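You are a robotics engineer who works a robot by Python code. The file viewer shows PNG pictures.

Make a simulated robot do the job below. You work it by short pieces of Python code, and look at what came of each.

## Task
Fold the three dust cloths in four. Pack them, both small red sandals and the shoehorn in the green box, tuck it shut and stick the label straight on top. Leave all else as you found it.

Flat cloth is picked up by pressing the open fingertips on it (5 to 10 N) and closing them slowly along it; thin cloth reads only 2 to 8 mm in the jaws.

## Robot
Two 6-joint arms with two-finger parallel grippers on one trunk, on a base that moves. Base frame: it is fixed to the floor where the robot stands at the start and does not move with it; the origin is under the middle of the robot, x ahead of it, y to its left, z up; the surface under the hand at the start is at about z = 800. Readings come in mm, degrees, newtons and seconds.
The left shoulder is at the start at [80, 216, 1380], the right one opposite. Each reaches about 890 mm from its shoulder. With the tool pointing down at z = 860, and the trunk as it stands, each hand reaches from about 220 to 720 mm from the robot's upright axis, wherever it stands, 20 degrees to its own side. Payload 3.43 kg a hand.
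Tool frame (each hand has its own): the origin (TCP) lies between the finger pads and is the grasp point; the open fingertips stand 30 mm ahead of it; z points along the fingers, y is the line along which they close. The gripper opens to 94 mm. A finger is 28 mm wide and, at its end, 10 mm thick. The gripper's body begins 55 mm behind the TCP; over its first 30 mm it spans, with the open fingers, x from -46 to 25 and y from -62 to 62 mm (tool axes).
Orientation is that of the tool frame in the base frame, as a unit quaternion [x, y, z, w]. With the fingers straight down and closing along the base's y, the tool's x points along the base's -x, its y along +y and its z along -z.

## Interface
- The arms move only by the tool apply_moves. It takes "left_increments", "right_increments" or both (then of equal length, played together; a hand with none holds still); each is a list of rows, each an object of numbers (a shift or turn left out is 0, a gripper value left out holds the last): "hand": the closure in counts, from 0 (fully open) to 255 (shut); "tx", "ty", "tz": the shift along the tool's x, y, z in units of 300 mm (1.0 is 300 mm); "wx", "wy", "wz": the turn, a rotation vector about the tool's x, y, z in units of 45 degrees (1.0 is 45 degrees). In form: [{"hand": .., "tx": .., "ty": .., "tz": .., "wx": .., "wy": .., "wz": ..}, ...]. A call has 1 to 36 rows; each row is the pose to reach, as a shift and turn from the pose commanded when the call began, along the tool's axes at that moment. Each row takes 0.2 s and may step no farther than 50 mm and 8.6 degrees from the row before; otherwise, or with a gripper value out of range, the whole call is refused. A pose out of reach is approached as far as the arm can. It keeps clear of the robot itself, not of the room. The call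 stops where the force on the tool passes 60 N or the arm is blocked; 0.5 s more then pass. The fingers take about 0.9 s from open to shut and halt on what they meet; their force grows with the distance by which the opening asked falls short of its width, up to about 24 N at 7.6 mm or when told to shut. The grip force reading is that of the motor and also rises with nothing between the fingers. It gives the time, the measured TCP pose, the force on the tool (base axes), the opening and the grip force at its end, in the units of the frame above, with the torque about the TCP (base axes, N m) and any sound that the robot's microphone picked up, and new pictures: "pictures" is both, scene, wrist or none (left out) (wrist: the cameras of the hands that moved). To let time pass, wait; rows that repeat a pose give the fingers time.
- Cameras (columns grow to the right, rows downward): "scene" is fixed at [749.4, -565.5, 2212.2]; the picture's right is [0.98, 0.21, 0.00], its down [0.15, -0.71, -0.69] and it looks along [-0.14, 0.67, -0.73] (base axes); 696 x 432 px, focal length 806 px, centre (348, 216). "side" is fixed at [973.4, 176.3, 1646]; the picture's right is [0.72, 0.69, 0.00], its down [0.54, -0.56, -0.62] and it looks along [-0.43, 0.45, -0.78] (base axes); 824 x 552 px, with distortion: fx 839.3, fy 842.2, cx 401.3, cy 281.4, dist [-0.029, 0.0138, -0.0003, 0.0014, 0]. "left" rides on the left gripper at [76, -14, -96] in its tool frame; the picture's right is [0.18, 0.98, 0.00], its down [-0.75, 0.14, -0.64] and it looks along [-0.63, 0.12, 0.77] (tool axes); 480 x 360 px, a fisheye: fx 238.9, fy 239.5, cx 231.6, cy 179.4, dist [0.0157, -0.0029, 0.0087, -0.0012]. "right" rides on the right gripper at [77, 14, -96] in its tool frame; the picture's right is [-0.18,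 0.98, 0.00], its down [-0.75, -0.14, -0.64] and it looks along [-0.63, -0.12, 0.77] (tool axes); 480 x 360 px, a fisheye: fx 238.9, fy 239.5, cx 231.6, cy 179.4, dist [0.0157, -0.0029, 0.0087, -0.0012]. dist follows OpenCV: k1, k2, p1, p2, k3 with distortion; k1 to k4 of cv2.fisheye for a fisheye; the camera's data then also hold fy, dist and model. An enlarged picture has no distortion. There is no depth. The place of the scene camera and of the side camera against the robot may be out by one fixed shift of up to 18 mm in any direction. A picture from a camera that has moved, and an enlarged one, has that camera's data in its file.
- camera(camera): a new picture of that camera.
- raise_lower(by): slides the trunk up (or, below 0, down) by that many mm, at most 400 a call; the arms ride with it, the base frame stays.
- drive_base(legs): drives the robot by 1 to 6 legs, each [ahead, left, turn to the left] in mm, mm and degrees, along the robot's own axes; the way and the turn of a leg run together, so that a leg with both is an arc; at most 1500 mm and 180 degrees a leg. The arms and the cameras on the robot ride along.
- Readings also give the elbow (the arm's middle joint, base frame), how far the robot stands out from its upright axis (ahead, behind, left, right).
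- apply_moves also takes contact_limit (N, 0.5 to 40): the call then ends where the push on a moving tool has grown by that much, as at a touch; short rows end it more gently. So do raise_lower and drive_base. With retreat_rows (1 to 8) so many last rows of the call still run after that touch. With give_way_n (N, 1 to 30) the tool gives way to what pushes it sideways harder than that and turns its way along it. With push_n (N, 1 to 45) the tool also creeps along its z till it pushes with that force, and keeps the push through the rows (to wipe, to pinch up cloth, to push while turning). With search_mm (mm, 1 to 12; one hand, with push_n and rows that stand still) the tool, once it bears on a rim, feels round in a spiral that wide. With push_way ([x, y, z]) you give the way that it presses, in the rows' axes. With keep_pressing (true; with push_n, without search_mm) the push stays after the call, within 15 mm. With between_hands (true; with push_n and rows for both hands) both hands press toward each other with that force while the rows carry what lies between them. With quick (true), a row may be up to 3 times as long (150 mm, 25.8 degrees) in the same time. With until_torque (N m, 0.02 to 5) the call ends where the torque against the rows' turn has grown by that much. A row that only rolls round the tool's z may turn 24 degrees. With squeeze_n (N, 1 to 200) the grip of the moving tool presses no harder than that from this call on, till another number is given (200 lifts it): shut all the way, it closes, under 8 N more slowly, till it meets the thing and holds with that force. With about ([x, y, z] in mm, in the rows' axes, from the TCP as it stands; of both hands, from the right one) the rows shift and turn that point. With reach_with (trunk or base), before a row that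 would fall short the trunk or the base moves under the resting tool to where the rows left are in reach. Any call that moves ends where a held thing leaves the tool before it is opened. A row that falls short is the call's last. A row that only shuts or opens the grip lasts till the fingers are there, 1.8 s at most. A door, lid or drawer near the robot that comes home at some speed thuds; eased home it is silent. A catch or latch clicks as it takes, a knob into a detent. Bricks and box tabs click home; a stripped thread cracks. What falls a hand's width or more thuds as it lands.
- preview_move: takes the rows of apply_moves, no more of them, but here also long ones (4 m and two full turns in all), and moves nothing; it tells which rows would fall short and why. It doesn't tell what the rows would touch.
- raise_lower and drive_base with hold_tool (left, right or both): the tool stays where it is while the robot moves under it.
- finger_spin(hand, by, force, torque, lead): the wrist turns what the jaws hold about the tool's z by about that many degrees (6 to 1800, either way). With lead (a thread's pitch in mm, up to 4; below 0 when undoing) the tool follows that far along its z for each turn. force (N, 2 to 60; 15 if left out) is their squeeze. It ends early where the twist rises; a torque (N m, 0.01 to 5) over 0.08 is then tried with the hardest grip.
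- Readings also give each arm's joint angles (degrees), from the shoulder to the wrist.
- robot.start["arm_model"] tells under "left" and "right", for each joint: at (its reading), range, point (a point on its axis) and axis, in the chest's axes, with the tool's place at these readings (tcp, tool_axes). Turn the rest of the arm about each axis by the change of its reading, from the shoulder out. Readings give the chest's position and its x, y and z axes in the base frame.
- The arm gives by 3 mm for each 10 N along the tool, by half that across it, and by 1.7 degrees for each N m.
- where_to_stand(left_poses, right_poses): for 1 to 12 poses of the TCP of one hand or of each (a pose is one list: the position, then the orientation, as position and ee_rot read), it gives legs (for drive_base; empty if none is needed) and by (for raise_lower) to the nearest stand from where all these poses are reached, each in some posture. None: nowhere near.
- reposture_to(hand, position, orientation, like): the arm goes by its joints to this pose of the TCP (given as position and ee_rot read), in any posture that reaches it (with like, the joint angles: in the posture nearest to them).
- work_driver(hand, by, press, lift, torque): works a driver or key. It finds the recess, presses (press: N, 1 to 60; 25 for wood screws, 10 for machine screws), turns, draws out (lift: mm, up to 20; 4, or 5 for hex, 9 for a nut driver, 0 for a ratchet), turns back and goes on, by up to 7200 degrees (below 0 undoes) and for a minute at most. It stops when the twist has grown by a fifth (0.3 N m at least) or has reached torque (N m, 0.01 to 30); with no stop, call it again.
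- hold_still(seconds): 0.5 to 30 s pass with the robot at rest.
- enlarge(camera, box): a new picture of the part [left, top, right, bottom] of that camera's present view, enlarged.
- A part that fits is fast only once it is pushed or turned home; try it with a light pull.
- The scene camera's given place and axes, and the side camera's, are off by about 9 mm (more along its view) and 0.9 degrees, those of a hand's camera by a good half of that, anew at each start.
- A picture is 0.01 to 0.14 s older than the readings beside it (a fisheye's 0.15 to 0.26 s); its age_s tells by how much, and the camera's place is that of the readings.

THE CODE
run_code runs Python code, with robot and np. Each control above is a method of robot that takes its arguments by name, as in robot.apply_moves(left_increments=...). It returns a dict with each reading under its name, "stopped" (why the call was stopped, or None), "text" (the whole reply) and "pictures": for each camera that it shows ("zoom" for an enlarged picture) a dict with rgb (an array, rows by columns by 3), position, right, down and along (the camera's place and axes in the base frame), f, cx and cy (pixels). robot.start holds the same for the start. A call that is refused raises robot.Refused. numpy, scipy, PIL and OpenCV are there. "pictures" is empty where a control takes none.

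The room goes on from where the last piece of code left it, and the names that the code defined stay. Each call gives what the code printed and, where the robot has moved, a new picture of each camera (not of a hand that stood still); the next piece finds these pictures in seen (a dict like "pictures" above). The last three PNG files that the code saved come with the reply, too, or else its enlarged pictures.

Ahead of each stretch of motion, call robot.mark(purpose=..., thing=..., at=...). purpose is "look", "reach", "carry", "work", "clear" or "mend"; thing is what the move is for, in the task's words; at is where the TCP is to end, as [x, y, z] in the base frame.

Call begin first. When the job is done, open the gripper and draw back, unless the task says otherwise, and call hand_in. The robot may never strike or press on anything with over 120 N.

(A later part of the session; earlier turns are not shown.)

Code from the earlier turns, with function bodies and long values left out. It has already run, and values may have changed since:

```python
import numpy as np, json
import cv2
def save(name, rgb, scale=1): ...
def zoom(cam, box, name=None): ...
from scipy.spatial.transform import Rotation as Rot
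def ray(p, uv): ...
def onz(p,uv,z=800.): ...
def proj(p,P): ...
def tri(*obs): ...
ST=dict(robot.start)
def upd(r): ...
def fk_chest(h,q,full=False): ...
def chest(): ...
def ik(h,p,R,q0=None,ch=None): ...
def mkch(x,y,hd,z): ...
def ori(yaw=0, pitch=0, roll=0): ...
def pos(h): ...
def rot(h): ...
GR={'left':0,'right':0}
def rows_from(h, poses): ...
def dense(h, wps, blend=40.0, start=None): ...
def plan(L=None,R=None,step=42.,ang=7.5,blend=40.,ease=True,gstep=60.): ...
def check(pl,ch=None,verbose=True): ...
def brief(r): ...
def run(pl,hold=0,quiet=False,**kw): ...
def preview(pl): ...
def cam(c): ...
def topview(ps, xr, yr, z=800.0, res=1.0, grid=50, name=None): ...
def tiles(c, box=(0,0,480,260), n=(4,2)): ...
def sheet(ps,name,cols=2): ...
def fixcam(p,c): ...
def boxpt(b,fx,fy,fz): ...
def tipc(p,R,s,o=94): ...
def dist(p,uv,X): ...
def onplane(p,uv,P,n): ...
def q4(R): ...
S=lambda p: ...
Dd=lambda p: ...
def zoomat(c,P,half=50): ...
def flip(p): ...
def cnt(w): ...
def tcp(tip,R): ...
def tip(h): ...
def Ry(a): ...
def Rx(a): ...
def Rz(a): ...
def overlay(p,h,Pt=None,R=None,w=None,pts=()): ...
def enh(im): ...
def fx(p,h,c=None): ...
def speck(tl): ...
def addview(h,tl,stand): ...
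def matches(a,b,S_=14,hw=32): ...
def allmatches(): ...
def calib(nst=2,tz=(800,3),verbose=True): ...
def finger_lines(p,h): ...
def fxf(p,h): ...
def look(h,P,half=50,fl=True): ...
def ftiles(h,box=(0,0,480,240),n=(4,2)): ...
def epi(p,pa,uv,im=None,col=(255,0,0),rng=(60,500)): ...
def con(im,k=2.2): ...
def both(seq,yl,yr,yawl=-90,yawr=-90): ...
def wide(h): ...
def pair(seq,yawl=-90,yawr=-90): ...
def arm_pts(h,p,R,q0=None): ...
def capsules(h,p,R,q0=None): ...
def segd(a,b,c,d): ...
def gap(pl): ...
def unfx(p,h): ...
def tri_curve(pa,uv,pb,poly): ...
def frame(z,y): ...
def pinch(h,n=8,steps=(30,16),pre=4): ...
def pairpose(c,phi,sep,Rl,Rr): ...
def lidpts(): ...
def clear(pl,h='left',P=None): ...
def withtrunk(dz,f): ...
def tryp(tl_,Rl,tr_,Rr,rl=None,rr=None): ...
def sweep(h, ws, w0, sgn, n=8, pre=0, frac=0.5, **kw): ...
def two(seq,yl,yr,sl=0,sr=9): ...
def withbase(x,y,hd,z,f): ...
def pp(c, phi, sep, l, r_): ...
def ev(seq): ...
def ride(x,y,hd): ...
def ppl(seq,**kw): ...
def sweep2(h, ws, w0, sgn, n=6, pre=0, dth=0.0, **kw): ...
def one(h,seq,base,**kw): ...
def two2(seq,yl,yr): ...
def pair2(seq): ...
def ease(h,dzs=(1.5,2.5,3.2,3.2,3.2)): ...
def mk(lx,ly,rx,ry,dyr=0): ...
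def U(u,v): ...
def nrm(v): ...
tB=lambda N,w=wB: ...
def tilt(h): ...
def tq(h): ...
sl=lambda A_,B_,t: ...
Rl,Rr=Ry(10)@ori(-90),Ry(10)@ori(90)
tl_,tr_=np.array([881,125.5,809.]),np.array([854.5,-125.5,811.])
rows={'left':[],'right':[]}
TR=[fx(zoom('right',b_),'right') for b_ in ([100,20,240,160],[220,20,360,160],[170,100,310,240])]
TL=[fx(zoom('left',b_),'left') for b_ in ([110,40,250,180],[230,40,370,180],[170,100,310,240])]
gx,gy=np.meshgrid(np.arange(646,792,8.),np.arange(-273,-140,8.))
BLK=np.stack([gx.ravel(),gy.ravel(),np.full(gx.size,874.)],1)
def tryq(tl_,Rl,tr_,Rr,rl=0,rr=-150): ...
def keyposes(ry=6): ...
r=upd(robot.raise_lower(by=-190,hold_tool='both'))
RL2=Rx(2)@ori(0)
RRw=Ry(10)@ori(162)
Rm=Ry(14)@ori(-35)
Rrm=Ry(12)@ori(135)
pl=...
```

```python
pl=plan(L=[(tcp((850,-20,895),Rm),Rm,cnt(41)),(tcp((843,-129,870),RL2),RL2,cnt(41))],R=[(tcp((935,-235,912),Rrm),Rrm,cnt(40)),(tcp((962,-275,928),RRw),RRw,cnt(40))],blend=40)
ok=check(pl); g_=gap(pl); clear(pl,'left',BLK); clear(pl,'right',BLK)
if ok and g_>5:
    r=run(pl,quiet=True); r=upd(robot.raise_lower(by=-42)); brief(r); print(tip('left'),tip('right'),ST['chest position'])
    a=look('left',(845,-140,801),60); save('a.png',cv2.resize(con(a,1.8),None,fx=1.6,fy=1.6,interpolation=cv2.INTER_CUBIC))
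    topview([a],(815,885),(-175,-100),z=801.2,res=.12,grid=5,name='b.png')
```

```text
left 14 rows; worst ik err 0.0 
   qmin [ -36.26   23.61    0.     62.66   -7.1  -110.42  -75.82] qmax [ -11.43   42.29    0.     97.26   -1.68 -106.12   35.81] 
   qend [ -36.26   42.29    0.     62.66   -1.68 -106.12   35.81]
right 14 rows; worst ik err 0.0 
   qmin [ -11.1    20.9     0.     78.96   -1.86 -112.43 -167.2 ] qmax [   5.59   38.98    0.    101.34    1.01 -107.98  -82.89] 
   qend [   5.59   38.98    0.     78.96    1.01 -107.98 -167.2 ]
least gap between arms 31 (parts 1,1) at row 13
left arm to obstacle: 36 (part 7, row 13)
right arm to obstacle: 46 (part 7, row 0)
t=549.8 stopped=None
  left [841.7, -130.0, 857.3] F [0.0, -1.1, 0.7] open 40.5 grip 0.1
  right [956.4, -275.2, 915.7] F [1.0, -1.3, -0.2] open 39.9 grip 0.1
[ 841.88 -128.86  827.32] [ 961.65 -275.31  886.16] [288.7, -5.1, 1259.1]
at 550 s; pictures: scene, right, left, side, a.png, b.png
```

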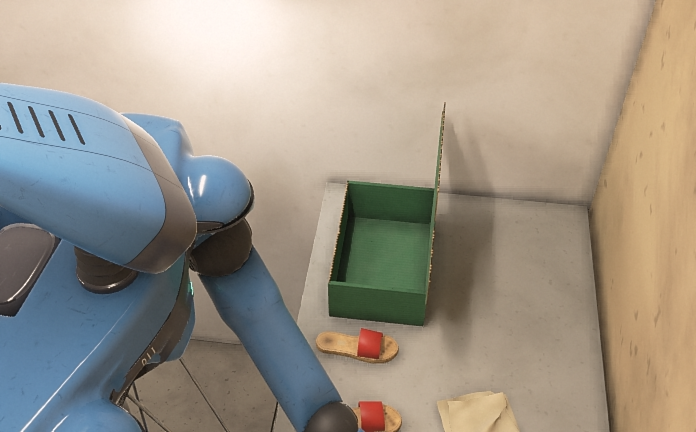

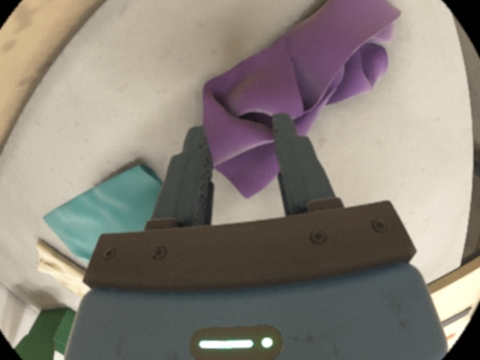

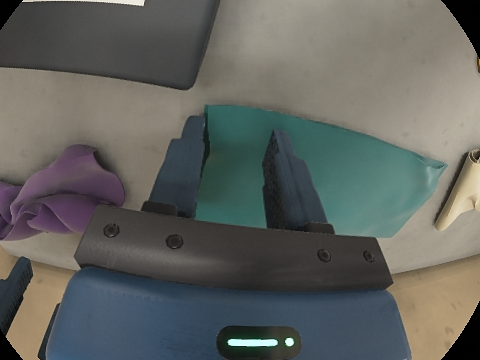

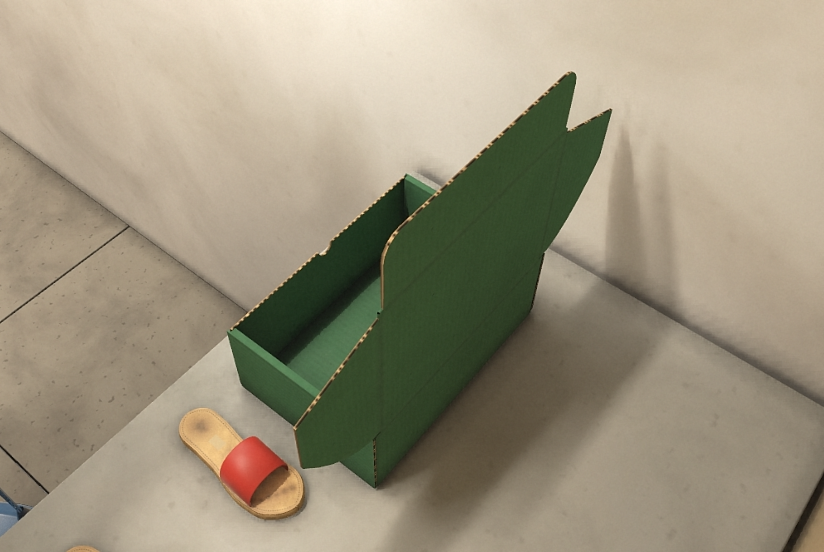

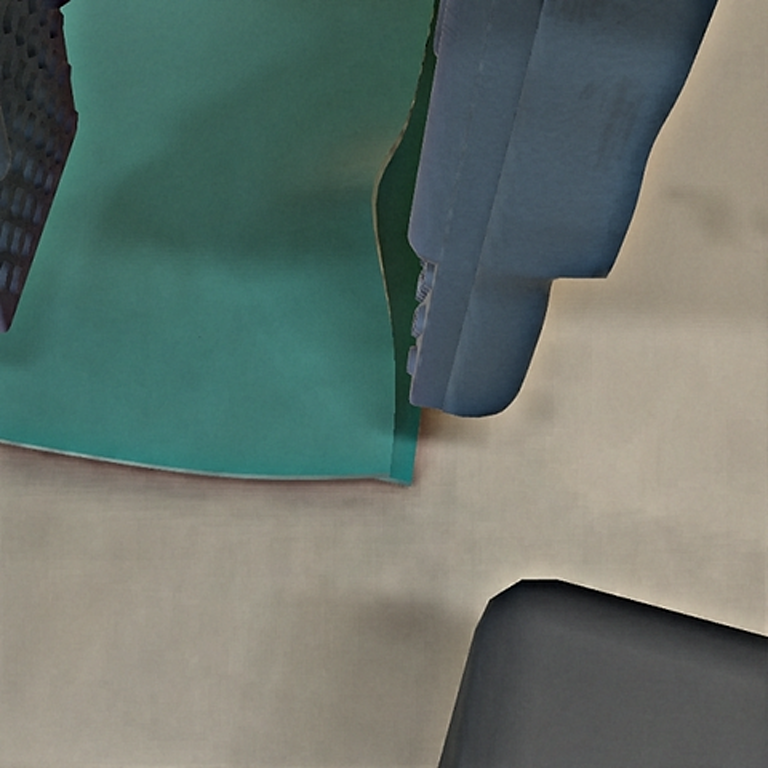

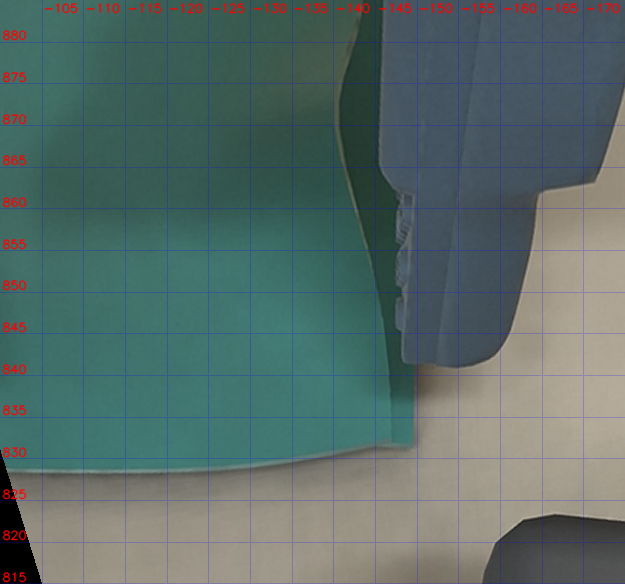

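```python
PU_R=[fx(zoom('right',b_),'right') for b_ in ([190,60,330,200],[280,0,420,140])]; PU_L=flip(fx(zoom('left',[0,120,130,250]),'left'))
robot.mark(purpose='reach',thing='teal dust cloth (both layers at the near right corner)',at=[844.5,-112,831])
pl=plan(L=[(tcp((844.5,-127.9,812),RL2),RL2,cnt(41)),(tcp((844.5,-127.9,805.5),RL2),RL2,cnt(41))],step=12,blend=2)
r=run(pl,quiet=True); print(tip('left'),tilt('left'))
r=sweep('left',[37,33,29,25,21],41,+1,n=8,pre=5); print(tip('left'),tilt('left'),tq('left'))
a=look('left',tip('left'),50); save('a.png',cv2.resize(con(a,1.8),None,fx=1.5,fy=1.5,interpolation=cv2.INTER_CUBIC))
```

```text
[ 844.82 -127.36  804.62] 2.1779701723532314
t=553.2 stopped=None
  left [844.2, -119.5, 833.1] F [0.3, -3.5, 7.0] open 21.3 grip 1.8
  right [956.3, -275.3, 915.3] F [1.3, -1.1, 0.9] open 39.9 grip 0.1
[ 844.2  -118.66  803.11] 1.604170608509397 [-0.16  0.05  0.24]
at 553 s; pictures: scene, left, side, a.png
```

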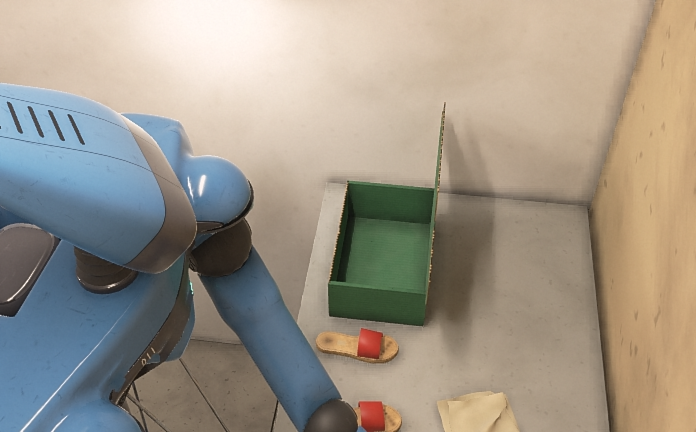

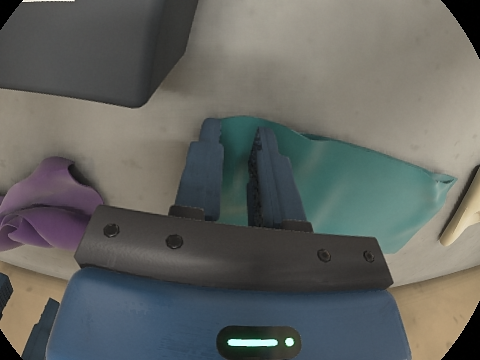

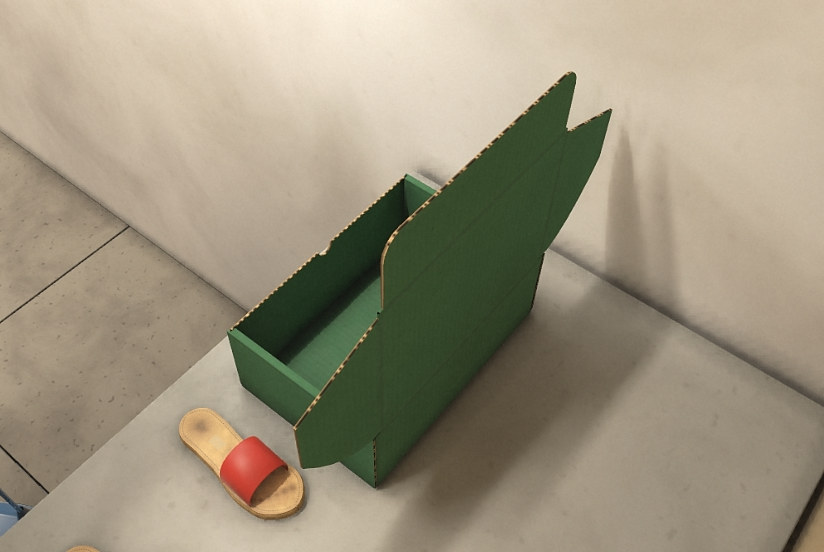

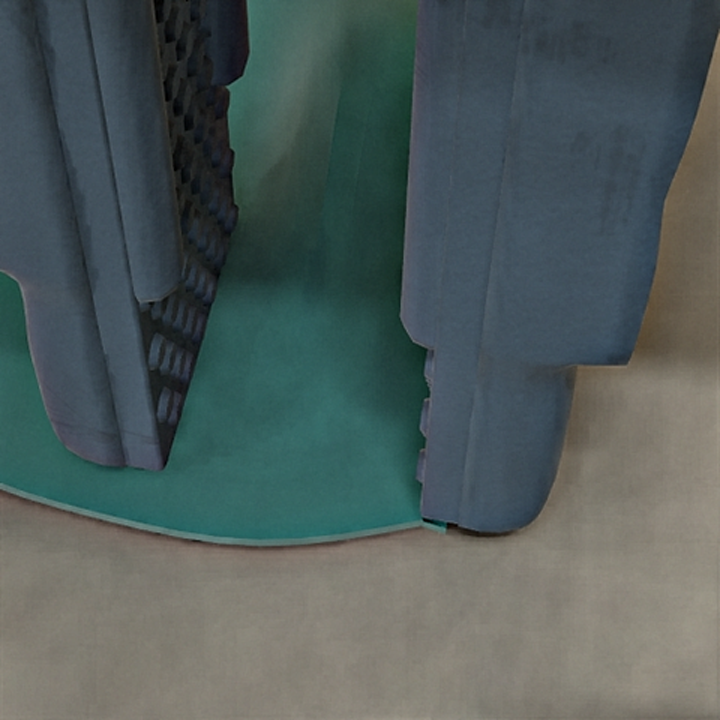

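```python
robot.mark(purpose='mend',thing='teal dust cloth (pinch again)',at=[844.5,-95,831])
p0,R0=pos('left'),rot('left'); piv=p0+R0@np.array([0,-10.6,30.]); t0=tilt('left'); ps=[]
for w,th in [(28,2.5),(35,3),(41,3),(41,1.5),(41,.1),(41,.1)]:
    R=Rx(th-t0)@R0; ps.append((piv-R@np.array([0,-w/2,30.]),R,cnt(w)))
r=run({'left':ps}); print(tip('left'),tilt('left'),tq('left'))
a=look('left',tip('left'),60); save('a.png',cv2.resize(con(a,1.8),None,fx=1.5,fy=1.5,interpolation=cv2.INTER_CUBIC))
```

```text
t=554.7 stopped=None
  left [844.5, -108.9, 833.0] F [2.0, -1.5, 5.1] open 40.8 grip 0.0
  right [956.0, -275.3, 915.6] F [1.5, -0.8, 1.3] open 39.9 grip 0.0
[ 844.5  -108.78  803.  ] 0.22918258329268315 [-0.07  0.26  0.26]
at 555 s; pictures: scene, left, side, a.png
```

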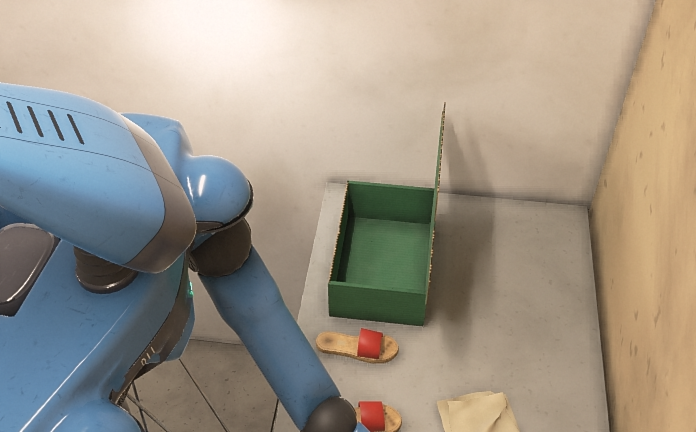

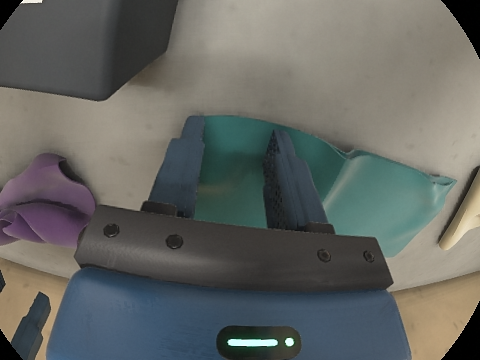

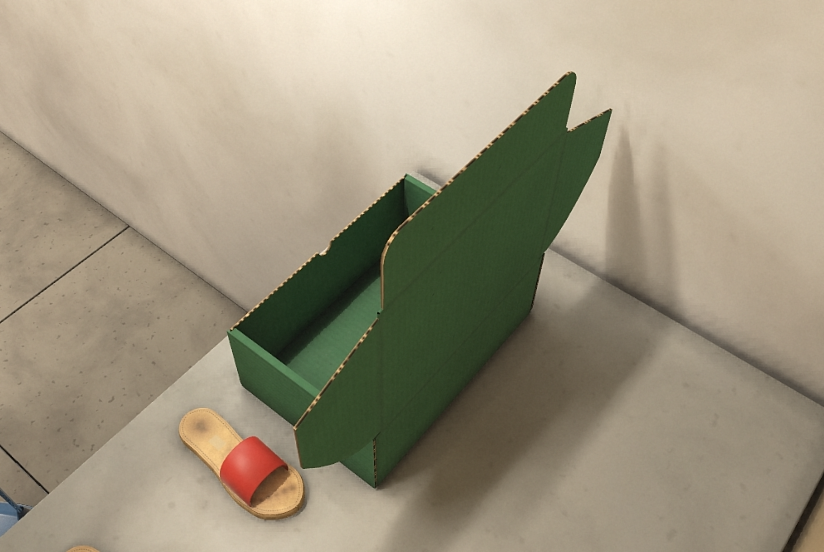

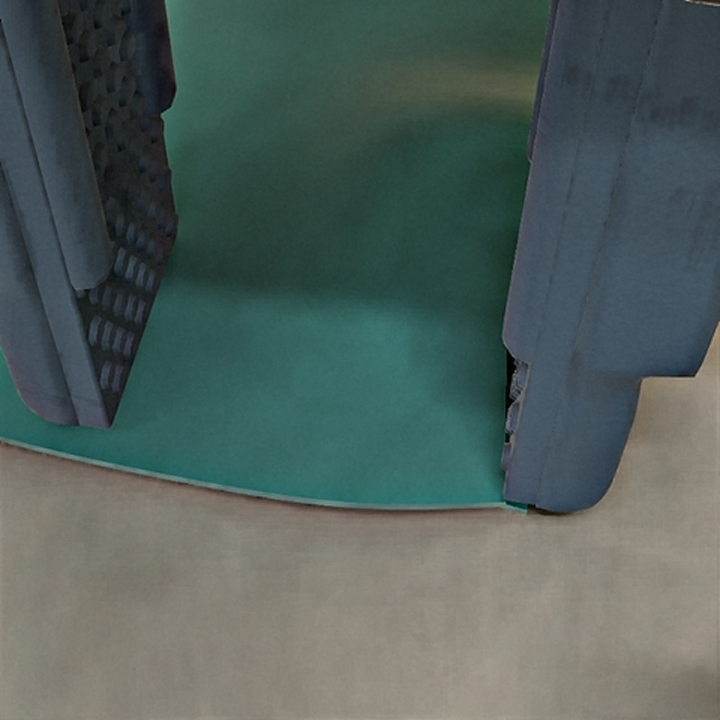

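```python
r=sweep('left',[37,33],41,+1,n=10,pre=3); print(tip('left'),tilt('left'),tq('left'))
a=look('left',tip('left'),60); save('a.png',cv2.resize(con(a,1.8),None,fx=1.5,fy=1.5,interpolation=cv2.INTER_CUBIC))
```

```text
t=556.8 stopped=None
  left [845.1, -105.3, 832.8] F [2.0, -0.5, 11.0] open 34.2 grip 0.1
  right [956.0, -275.2, 915.6] F [1.6, -0.3, 0.6] open 39.9 grip 0.0
[ 845.16 -105.12  802.8 ] 0.3436583658515717 [-0.04  0.17  0.24]
at 557 s; pictures: scene, left, side, a.png
```

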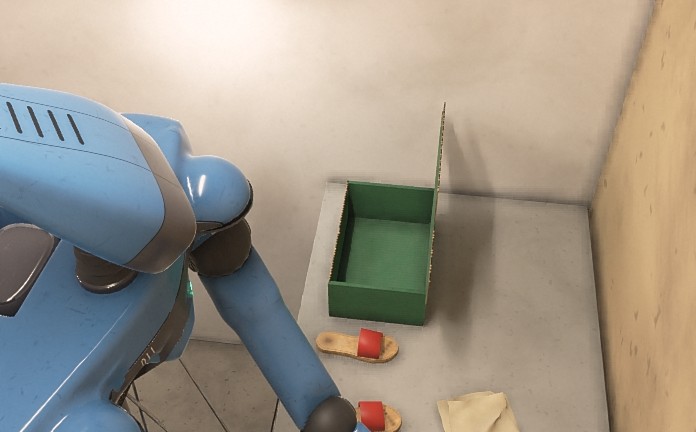

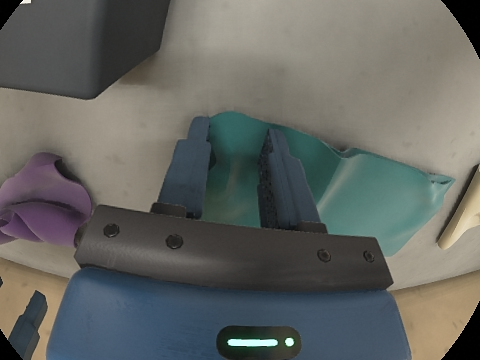

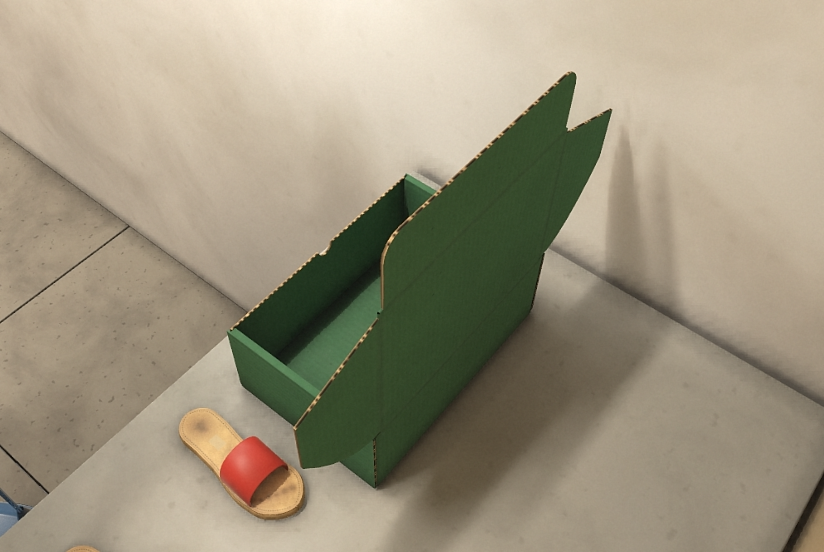

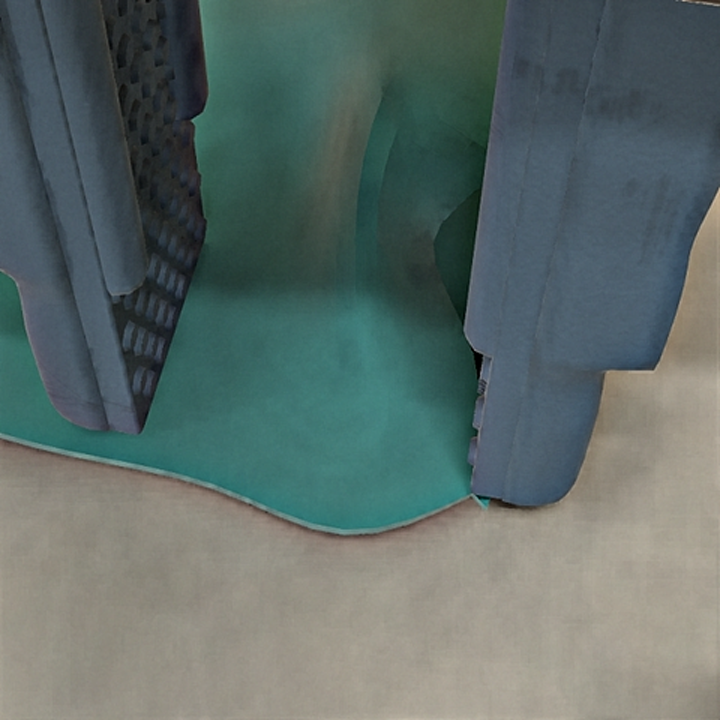

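```python
r=sweep2('left',[29,25,21,17],34,+1,n=10,pre=0,dth=.5); print(tip('left'),tilt('left'),tq('left'))
a=look('left',tip('left'),50); save('a.png',cv2.resize(con(a,1.8),None,fx=1.5,fy=1.5,interpolation=cv2.INTER_CUBIC))
```

```text
t=557.9 stopped=None
  left [844.5, -97.7, 832.7] F [2.7, -2.3, 8.7] open 16.2 grip 0.0
  right [956.0, -275.6, 915.5] F [1.6, -0.4, 0.7] open 39.9 grip 0.1
[844.56 -97.16 802.7 ] 1.0312951555168568 [-0.11  0.26  0.19]
at 558 s; pictures: scene, left, side, a.png
```

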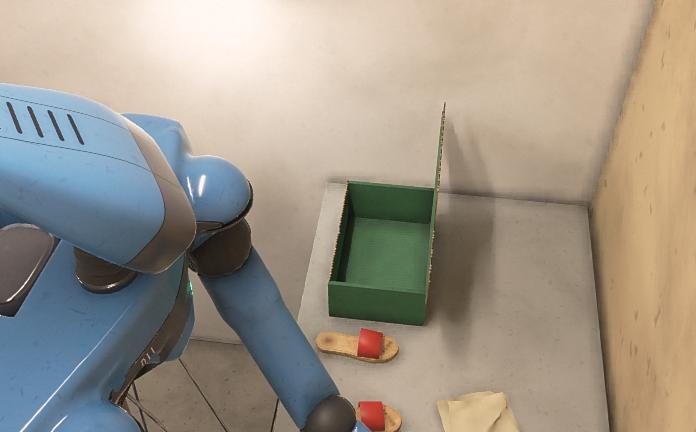

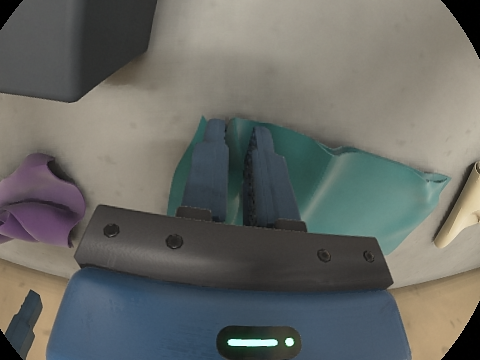

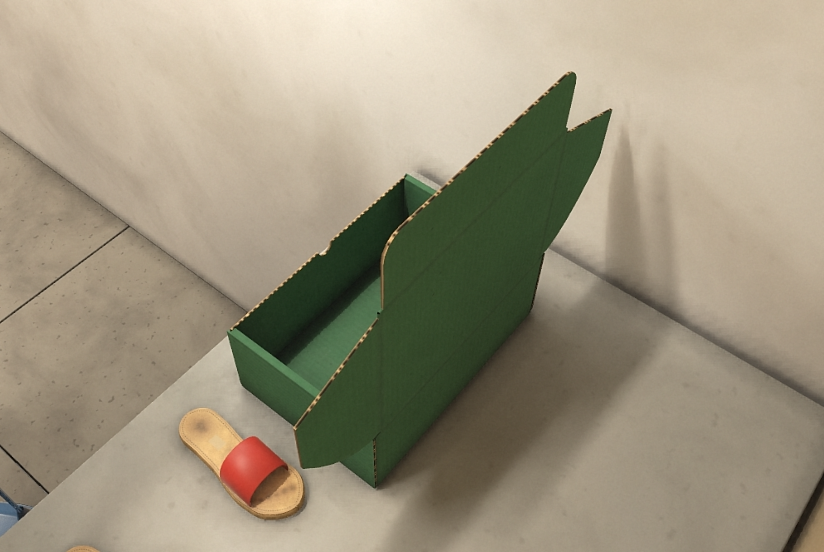

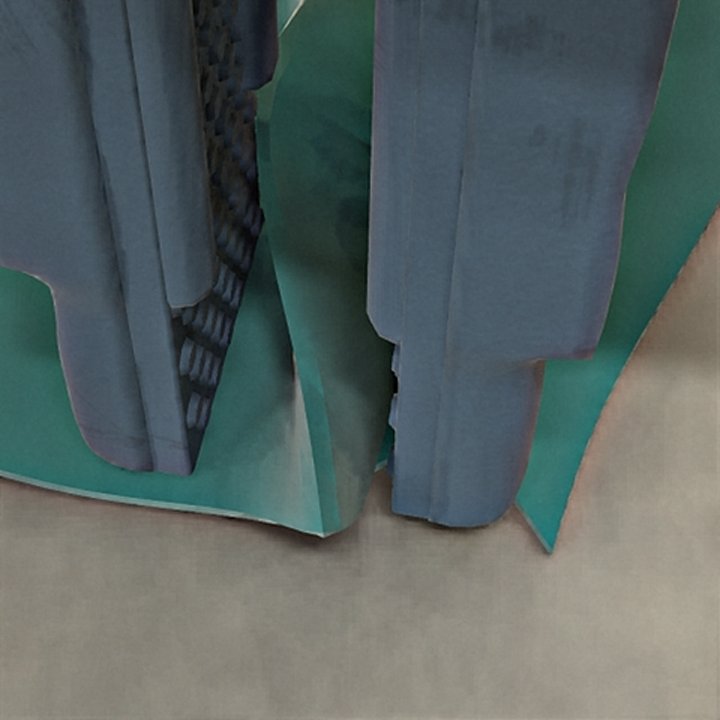

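```python
p0,R0=pos('left'),rot('left'); piv=p0+R0@np.array([0,8.1,30.]); t0=tilt('left'); ps=[]
for w,th in [(16.2,3),(16.2,4.2),(16.2,4.2),(12.5,4.8),(8.5,5.6),(3.7,6.5),(3.7,6.5),(3.7,6.5)]:
    R=Rx(th-t0)@R0; ps.append((piv-R@np.array([0,max(w,5)/2,30.]),R,cnt(w) if w<16 else GR['left']))
r=upd(robot.apply_moves(left_increments=rows_from('left',ps),push_n=10)); GR['left']=ps[-1][2]; brief(r)
a=look('left',tip('left'),50); save('a.png',cv2.resize(con(a,1.8),None,fx=1.5,fy=1.5,interpolation=cv2.INTER_CUBIC))
```

```text
t=560.3 stopped=None
  left [844.8, -94.1, 833.0] F [0.2, -1.2, 9.4] open 3.9 grip 0.4
  right [955.8, -275.2, 915.7] F [1.9, -0.4, -0.5] open 39.9 grip 0.0
at 561 s; pictures: scene, left, side, a.png
```

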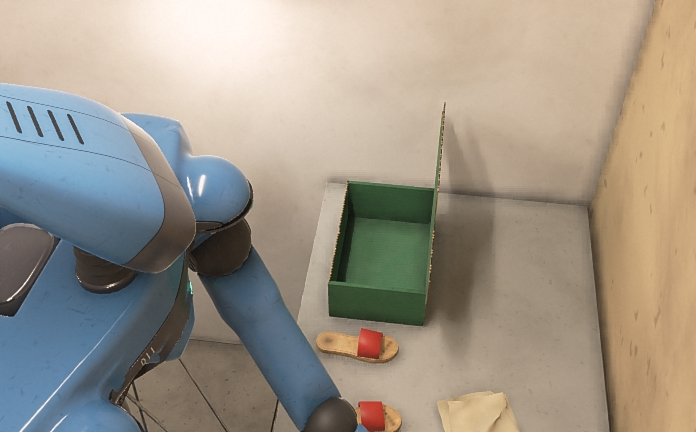

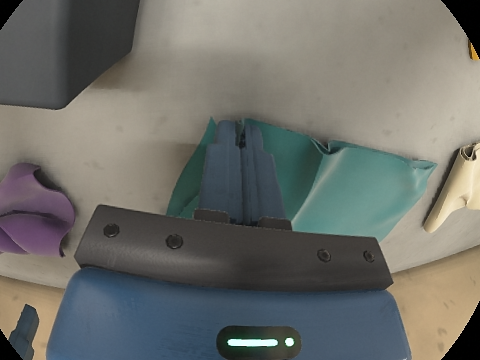

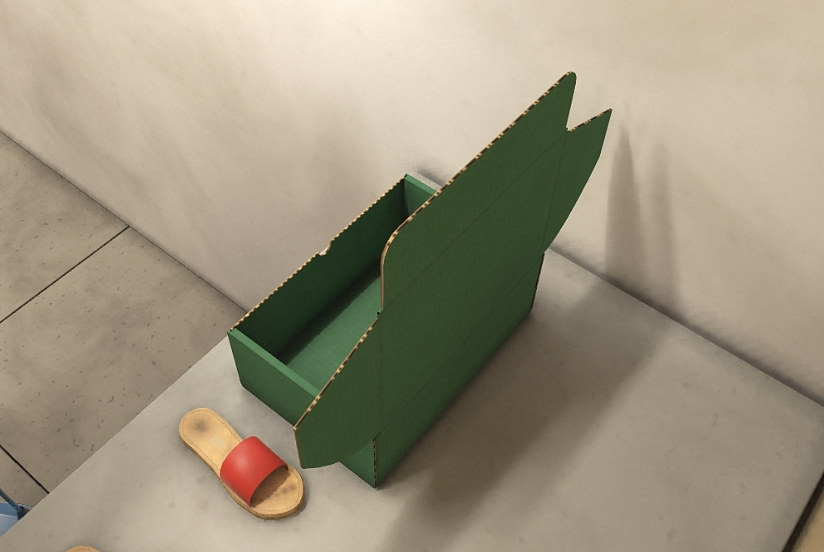

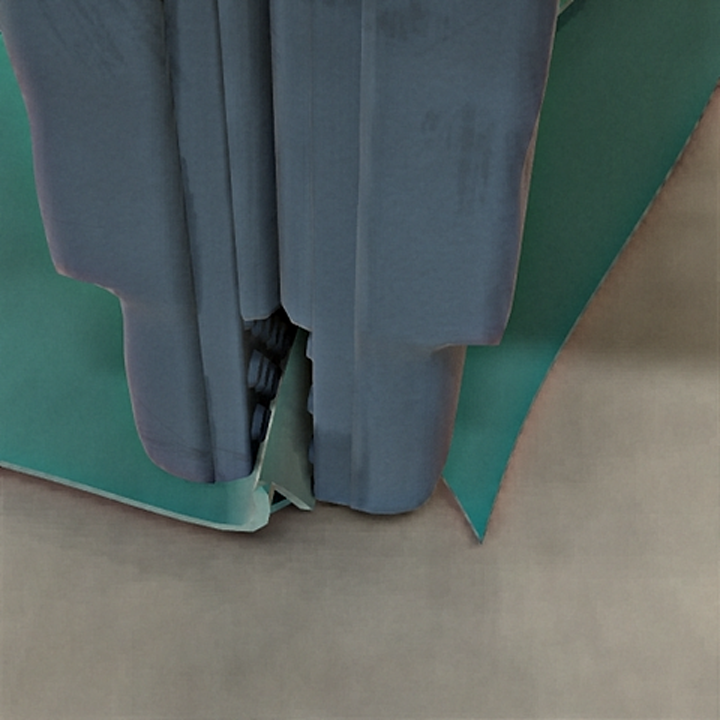

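```python
r=upd(robot.apply_moves(left_increments=[dict(tx=0.,hand=255)],push_n=7)); GR['left']=255; brief(r)
a=look('left',tip('left'),35); b=flip(fx(zoom('left',[290,110,370,190]),'left')); c=look('right',tip('left'),45)
sheet([con(a,1.8),con(b,1.8),con(c,1.8)],'a.png',3)
```

```text
t=561.3 stopped=None
  left [844.9, -94.4, 833.0] F [0.1, -0.4, 7.5] open 2.7 grip 23.8
  right [956.0, -275.2, 915.7] F [1.9, -0.3, -0.5] open 39.9 grip 0.0
at 561 s; pictures: scene, side, a.png
```

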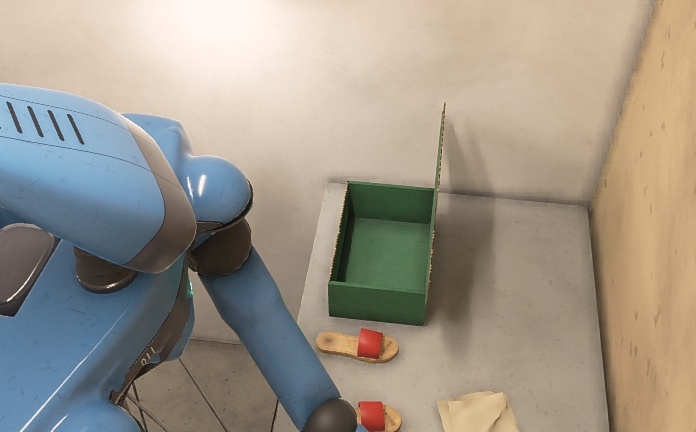

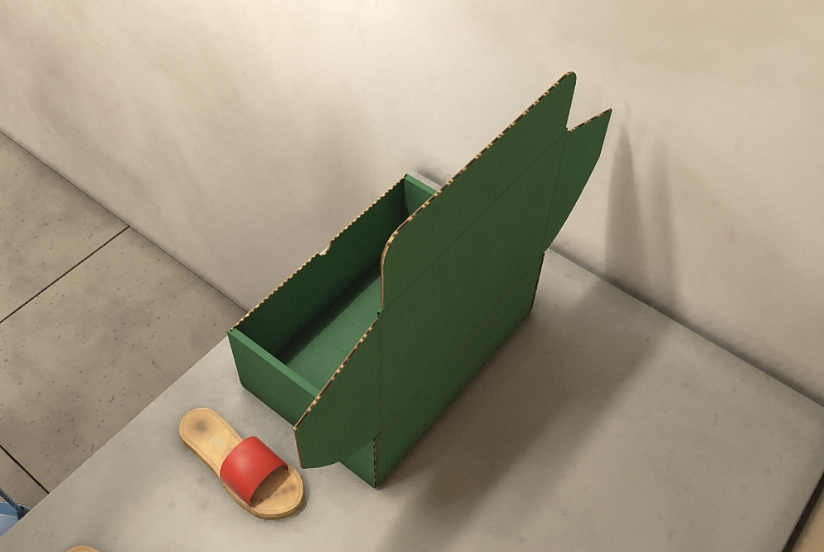

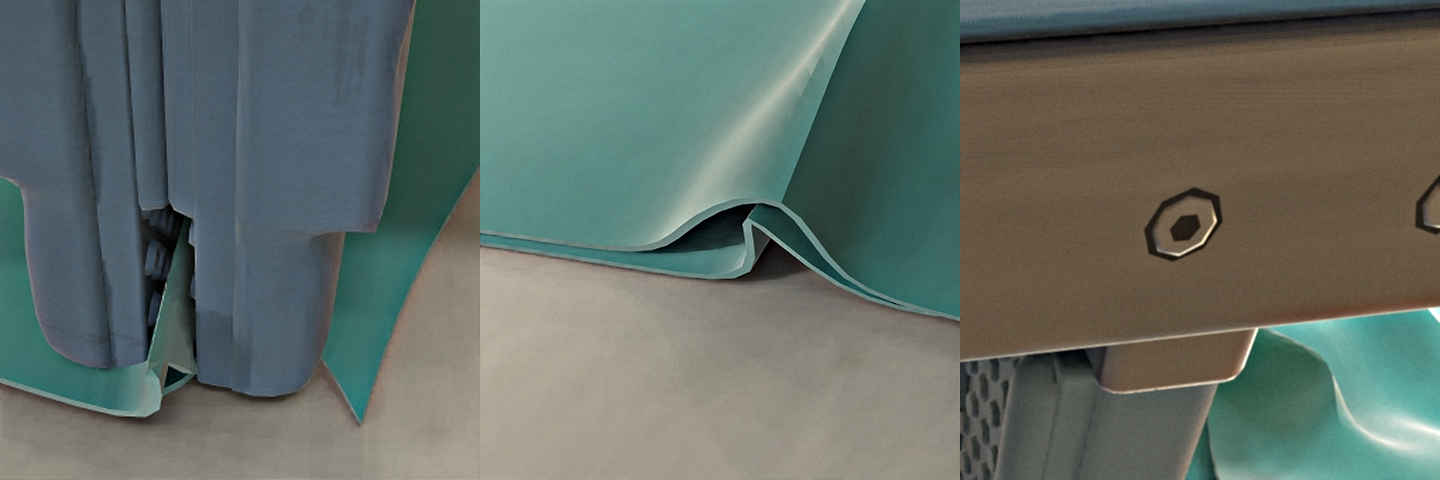

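```python
robot.mark(purpose='work',thing='teal dust cloth (lift the end, make room for the right hand)',at=[839,-96,843])
RL3=Rx(-24)@Ry(12)@ori(0); Rm=Rx(-4)@Ry(3)@ori(0)
pl=plan(L=[(tcp((845,-96,814),Rm),Rm,255),(tcp((844.5,-108,820),RL3),RL3,255)],step=15,blend=5)
ok=check(pl); clear(pl,'left',BLK)
r=run(pl); print(tip('left'))
a=look('left',tip('left'),60); c=flip(fx(zoom('right',[20,130,180,290]),'right'))
sheet([con(a,1.8),con(c,1.8)],'a.png')
```

```text
left 6 rows; worst ik err 0.0 
   qmin [ -33.76   23.04    0.     66.74   -3.27 -105.59   32.68] qmax [-27.75  37.91   0.    89.83  14.81 -90.44  33.5 ] 
   qend [-27.75  23.04   0.    89.83  14.81 -90.44  33.4 ]
left arm to obstacle: 36 (part 4, row 0)
t=563.0 stopped=None
  left [837.9, -94.8, 843.2] F [1.1, 0.9, 0.2] open 2.7 grip 24.5
  right [956.7, -275.3, 915.1] F [1.7, -1.5, -1.4] open 39.9 grip 0.1
[ 843.97 -106.7   816.34]
at 563 s; pictures: scene, left, side, a.png
```

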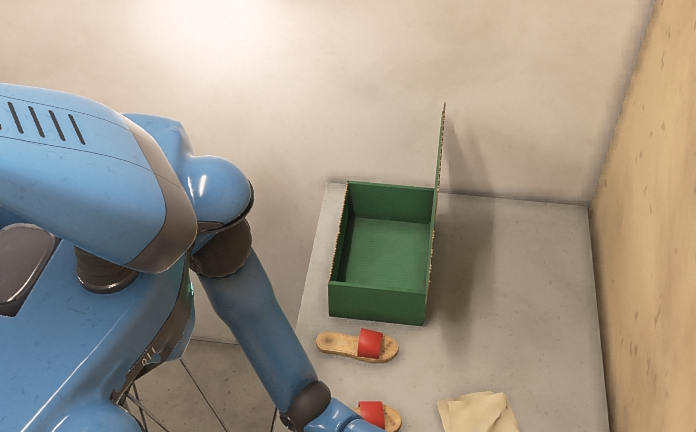

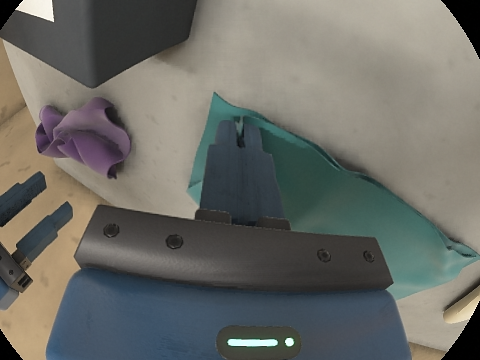

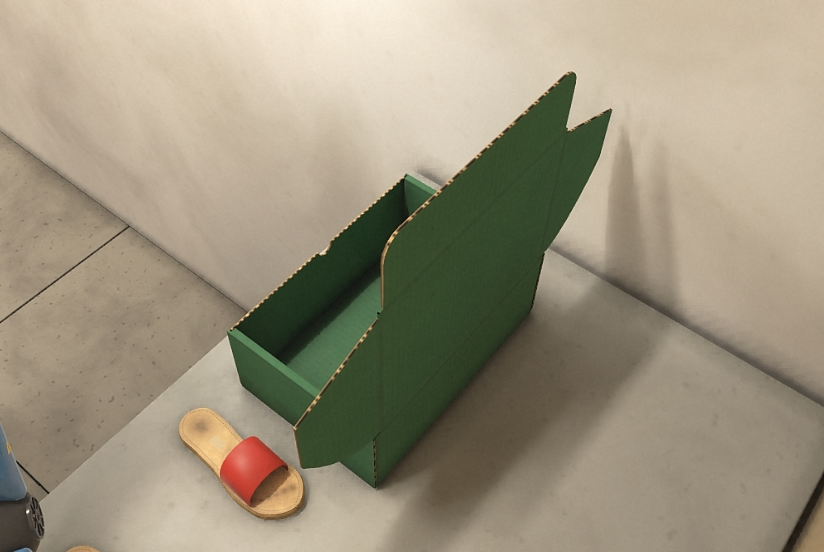

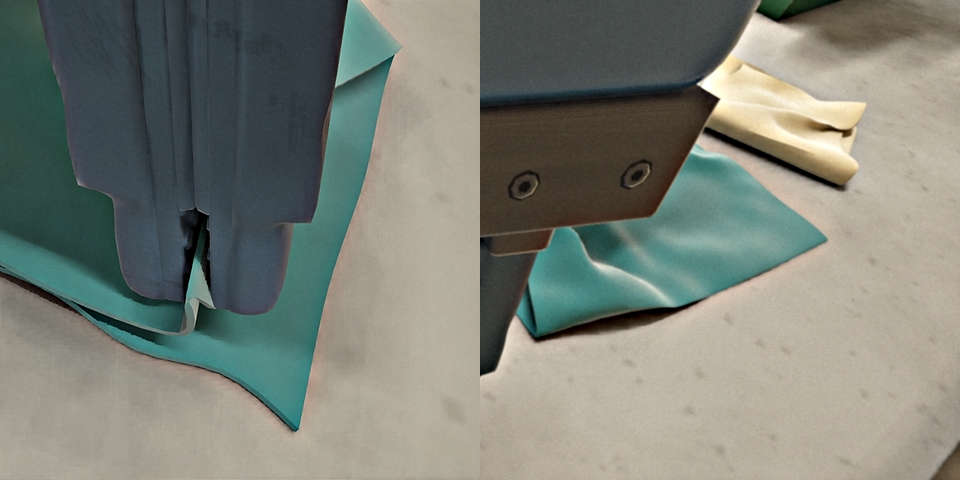

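```python
print(onz(a,(297,430),801.2),onz(a,(335,270),801.2),onz(a,(372,140),801.2),onz(a,(400,48),805),onz(a,(240,383),803),onz(a,(130,350),801.5))
topview([fx(zoom('left',b_),'left') for b_ in ([280,110,420,250],[170,70,310,210])],(810,990),(-170,40),z=801.5,res=.35,grid=10,name='a.png');
```

```text
[ 826.24 -131.75  801.2 ] [ 863.86 -135.3   801.2 ] [ 908.85 -141.08  801.2 ] [ 947.39 -145.15  805.  ] [ 828.64 -119.46  803.  ] [ 826.56 -100.2   801.5 ]
at 563 s; pictures: a.png
```

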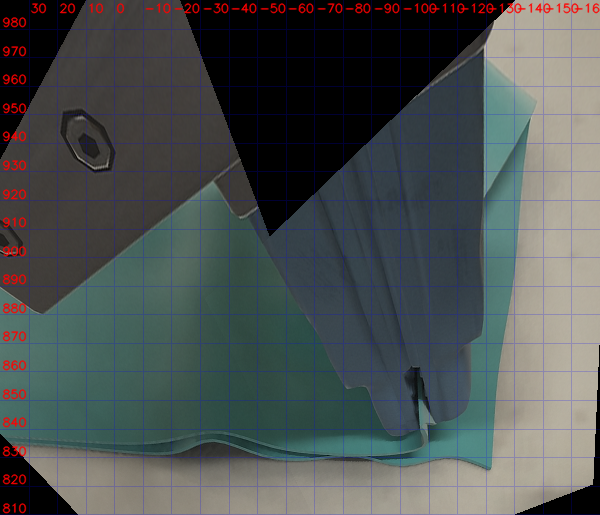

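```python
robot.mark(purpose='mend',thing='teal dust cloth (take the lower layer too)',at=[841,-107,833])
Rz5=ori(-5); Ra=Rx(-3)@Rz5; Rm=Rx(-12)@Ry(5)@ori(-3)
pl=plan(L=[(tcp((844,-96,816),Rm),Rm,255),(tcp((844,-88,809),Ra),Ra,255),(tcp((844,-88,805),Ra),Ra,255)],step=12,blend=3)
r=run(pl,quiet=True)
r=upd(robot.apply_moves(left_increments=[dict(tx=0.)]*4,push_n=7)); brief(r); print(tip('left'),tilt('left'))
p0,R0=pos('left'),rot('left'); piv=p0+R0@np.array([0,1.3,30.]); t0=tilt('left'); ps=[]
for w,th in [(10,-3),(20,-3),(31,-3),(43,-3),(43,-3)]:
    R=R0@Rot.from_rotvec([-np.radians(th-t0),0,0]).as_matrix(); ps.append((piv-R@np.array([0,w/2,30.]),R,cnt(w)))
r=run({'left':ps}); print(tip('left'),tilt('left'))
a=look('left',tip('left'),62); save('a.png',cv2.resize(con(a,1.8),None,fx=1.6,fy=1.6,interpolation=cv2.INTER_CUBIC))
```

```text
t=565.7 stopped=None
  left [843.9, -86.7, 833.4] F [0.6, -0.2, 8.6] open 2.7 grip 23.7
  right [956.2, -274.9, 915.5] F [1.4, -0.6, -1.2] open 39.9 grip 0.0
[843.9  -88.26 803.44] -2.9719689744382833
t=567.1 stopped=None
  left [842.9, -106.6, 834.3] F [1.0, 1.8, 6.0] open 42.9 grip 0.3
  right [956.4, -274.9, 915.3] F [0.8, -0.2, -0.3] open 39.9 grip 0.0
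[ 843.03 -107.93  804.33] -2.5053051325992652
at 567 s; pictures: scene, left, side, a.png
```

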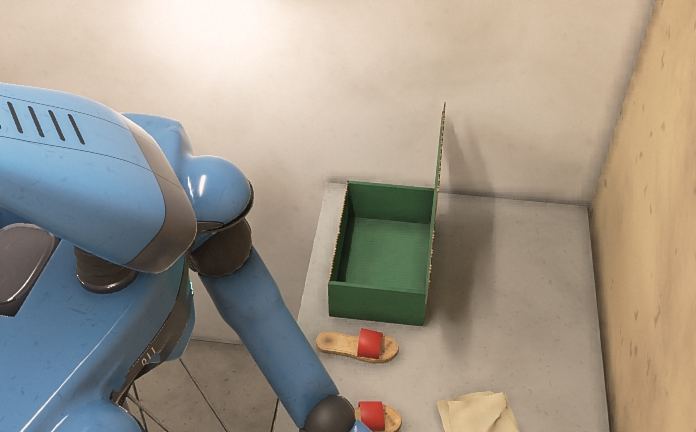

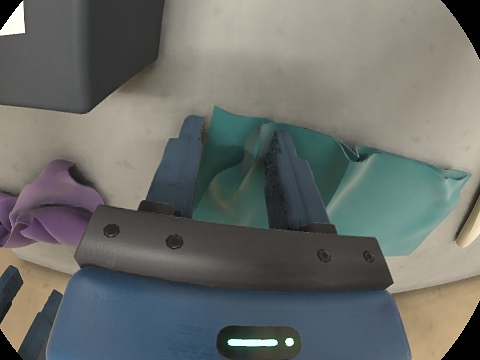

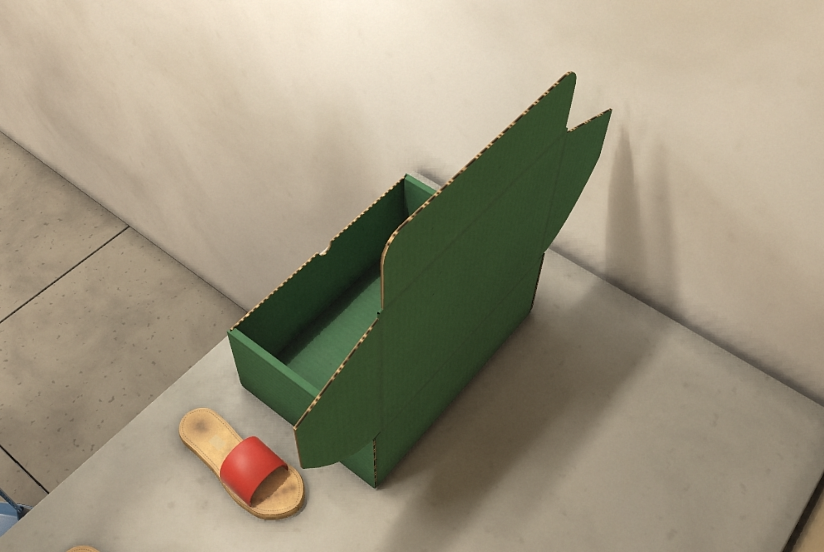

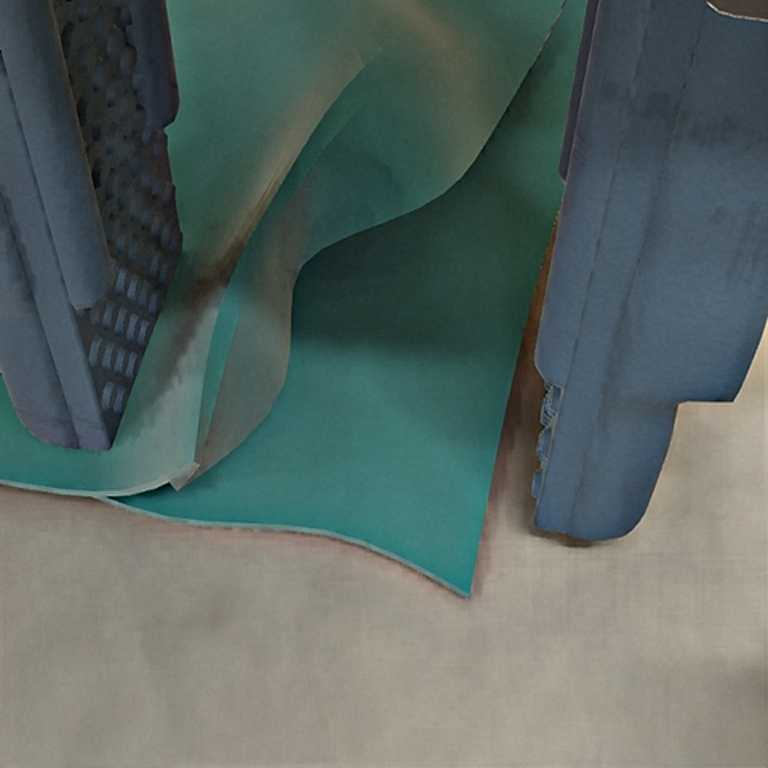

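```python
R0=rot('left'); inn=pos('left')+R0@np.array([0,21.45,30.])
for p in [(470,595),(495,430),(525,320),(550,240)]:
    P=onz(a,(p[0]/1.6,p[1]/1.6),801.5); print(P.round(1),(R0.T@(P-inn)).round(1))
def sweep3(h,sched,w0,sgn,n,**kw):
    # sched: (opening, tilt); the finger on the tool's sgn*y side stands still; tilt>0: the moving finger is lower
    p0,R0=pos(h),rot(h); piv=p0+R0@np.array([0,sgn*w0/2,30.]); t0=sgn*tilt(h); ps=[]
    for w,th in sched:
        R=R0@Rot.from_rotvec([-sgn*np.radians(th-t0),0,0]).as_matrix(); ps.append((piv-R@np.array([0,sgn*max(w,5)/2,30.]),R,cnt(w)))
    kw=dict(kw); 
    if n: kw['push_n']=n
    r=upd(robot.apply_moves(**{h+'_increments':rows_from(h,ps)},**kw)); GR[h]=ps[-1][2]; brief(r); print('  tip',tip(h),'tilt',round(tilt(h),2),tq(h)); return r
```

```text
[ 821.9 -121.5  801.5] [ 20.  -36.5   3.3]
[ 840.9 -123.2  801.5] [  0.9 -36.7   3.5]
[ 855.9 -126.   801.5] [-14.2 -38.3   3.7]
[ 868.1 -128.8  801.5] [-26.6 -40.1   3.9]
at 567 s; pictures: none, as the robot has not moved
```

```python
r=sweep3('left',[(38,-2.5),(33,-2.5),(33,-2.5),(33,-.5),(33,1.4)],42.9,+1,0)
r=sweep3('left',[(33,1.4)]*3+[(29,1.6),(25,1.85),(21,2.1),(17,2.5)],ST['left_opening'],+1,15)
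a=look('left',tip('left'),50); save('a.png',cv2.resize(con(a,1.8),None,fx=1.5,fy=1.5,interpolation=cv2.INTER_CUBIC))
```

```text
t=568.4 stopped=None
  left [842.6, -103.8, 832.7] F [1.4, -0.4, 5.1] open 32.7 grip 0.1
  right [956.4, -275.0, 915.3] F [0.9, -0.2, -0.4] open 39.9 grip 0.1
  tip [ 842.92 -103.27  802.71] tilt 1.05 [0.08 0.17 0.13]
t=570.4 stopped=None
  left [843.8, -98.7, 832.4] F [-0.5, -2.4, 15.0] open 15.6 grip 0.1
  right [955.4, -275.3, 916.0] F [1.2, -1.5, 0.2] open 39.9 grip 0.2
  tip [844.21 -97.58 802.42] tilt 2.2 [0.2  0.07 0.13]
at 570 s; pictures: scene, left, side, a.png
```

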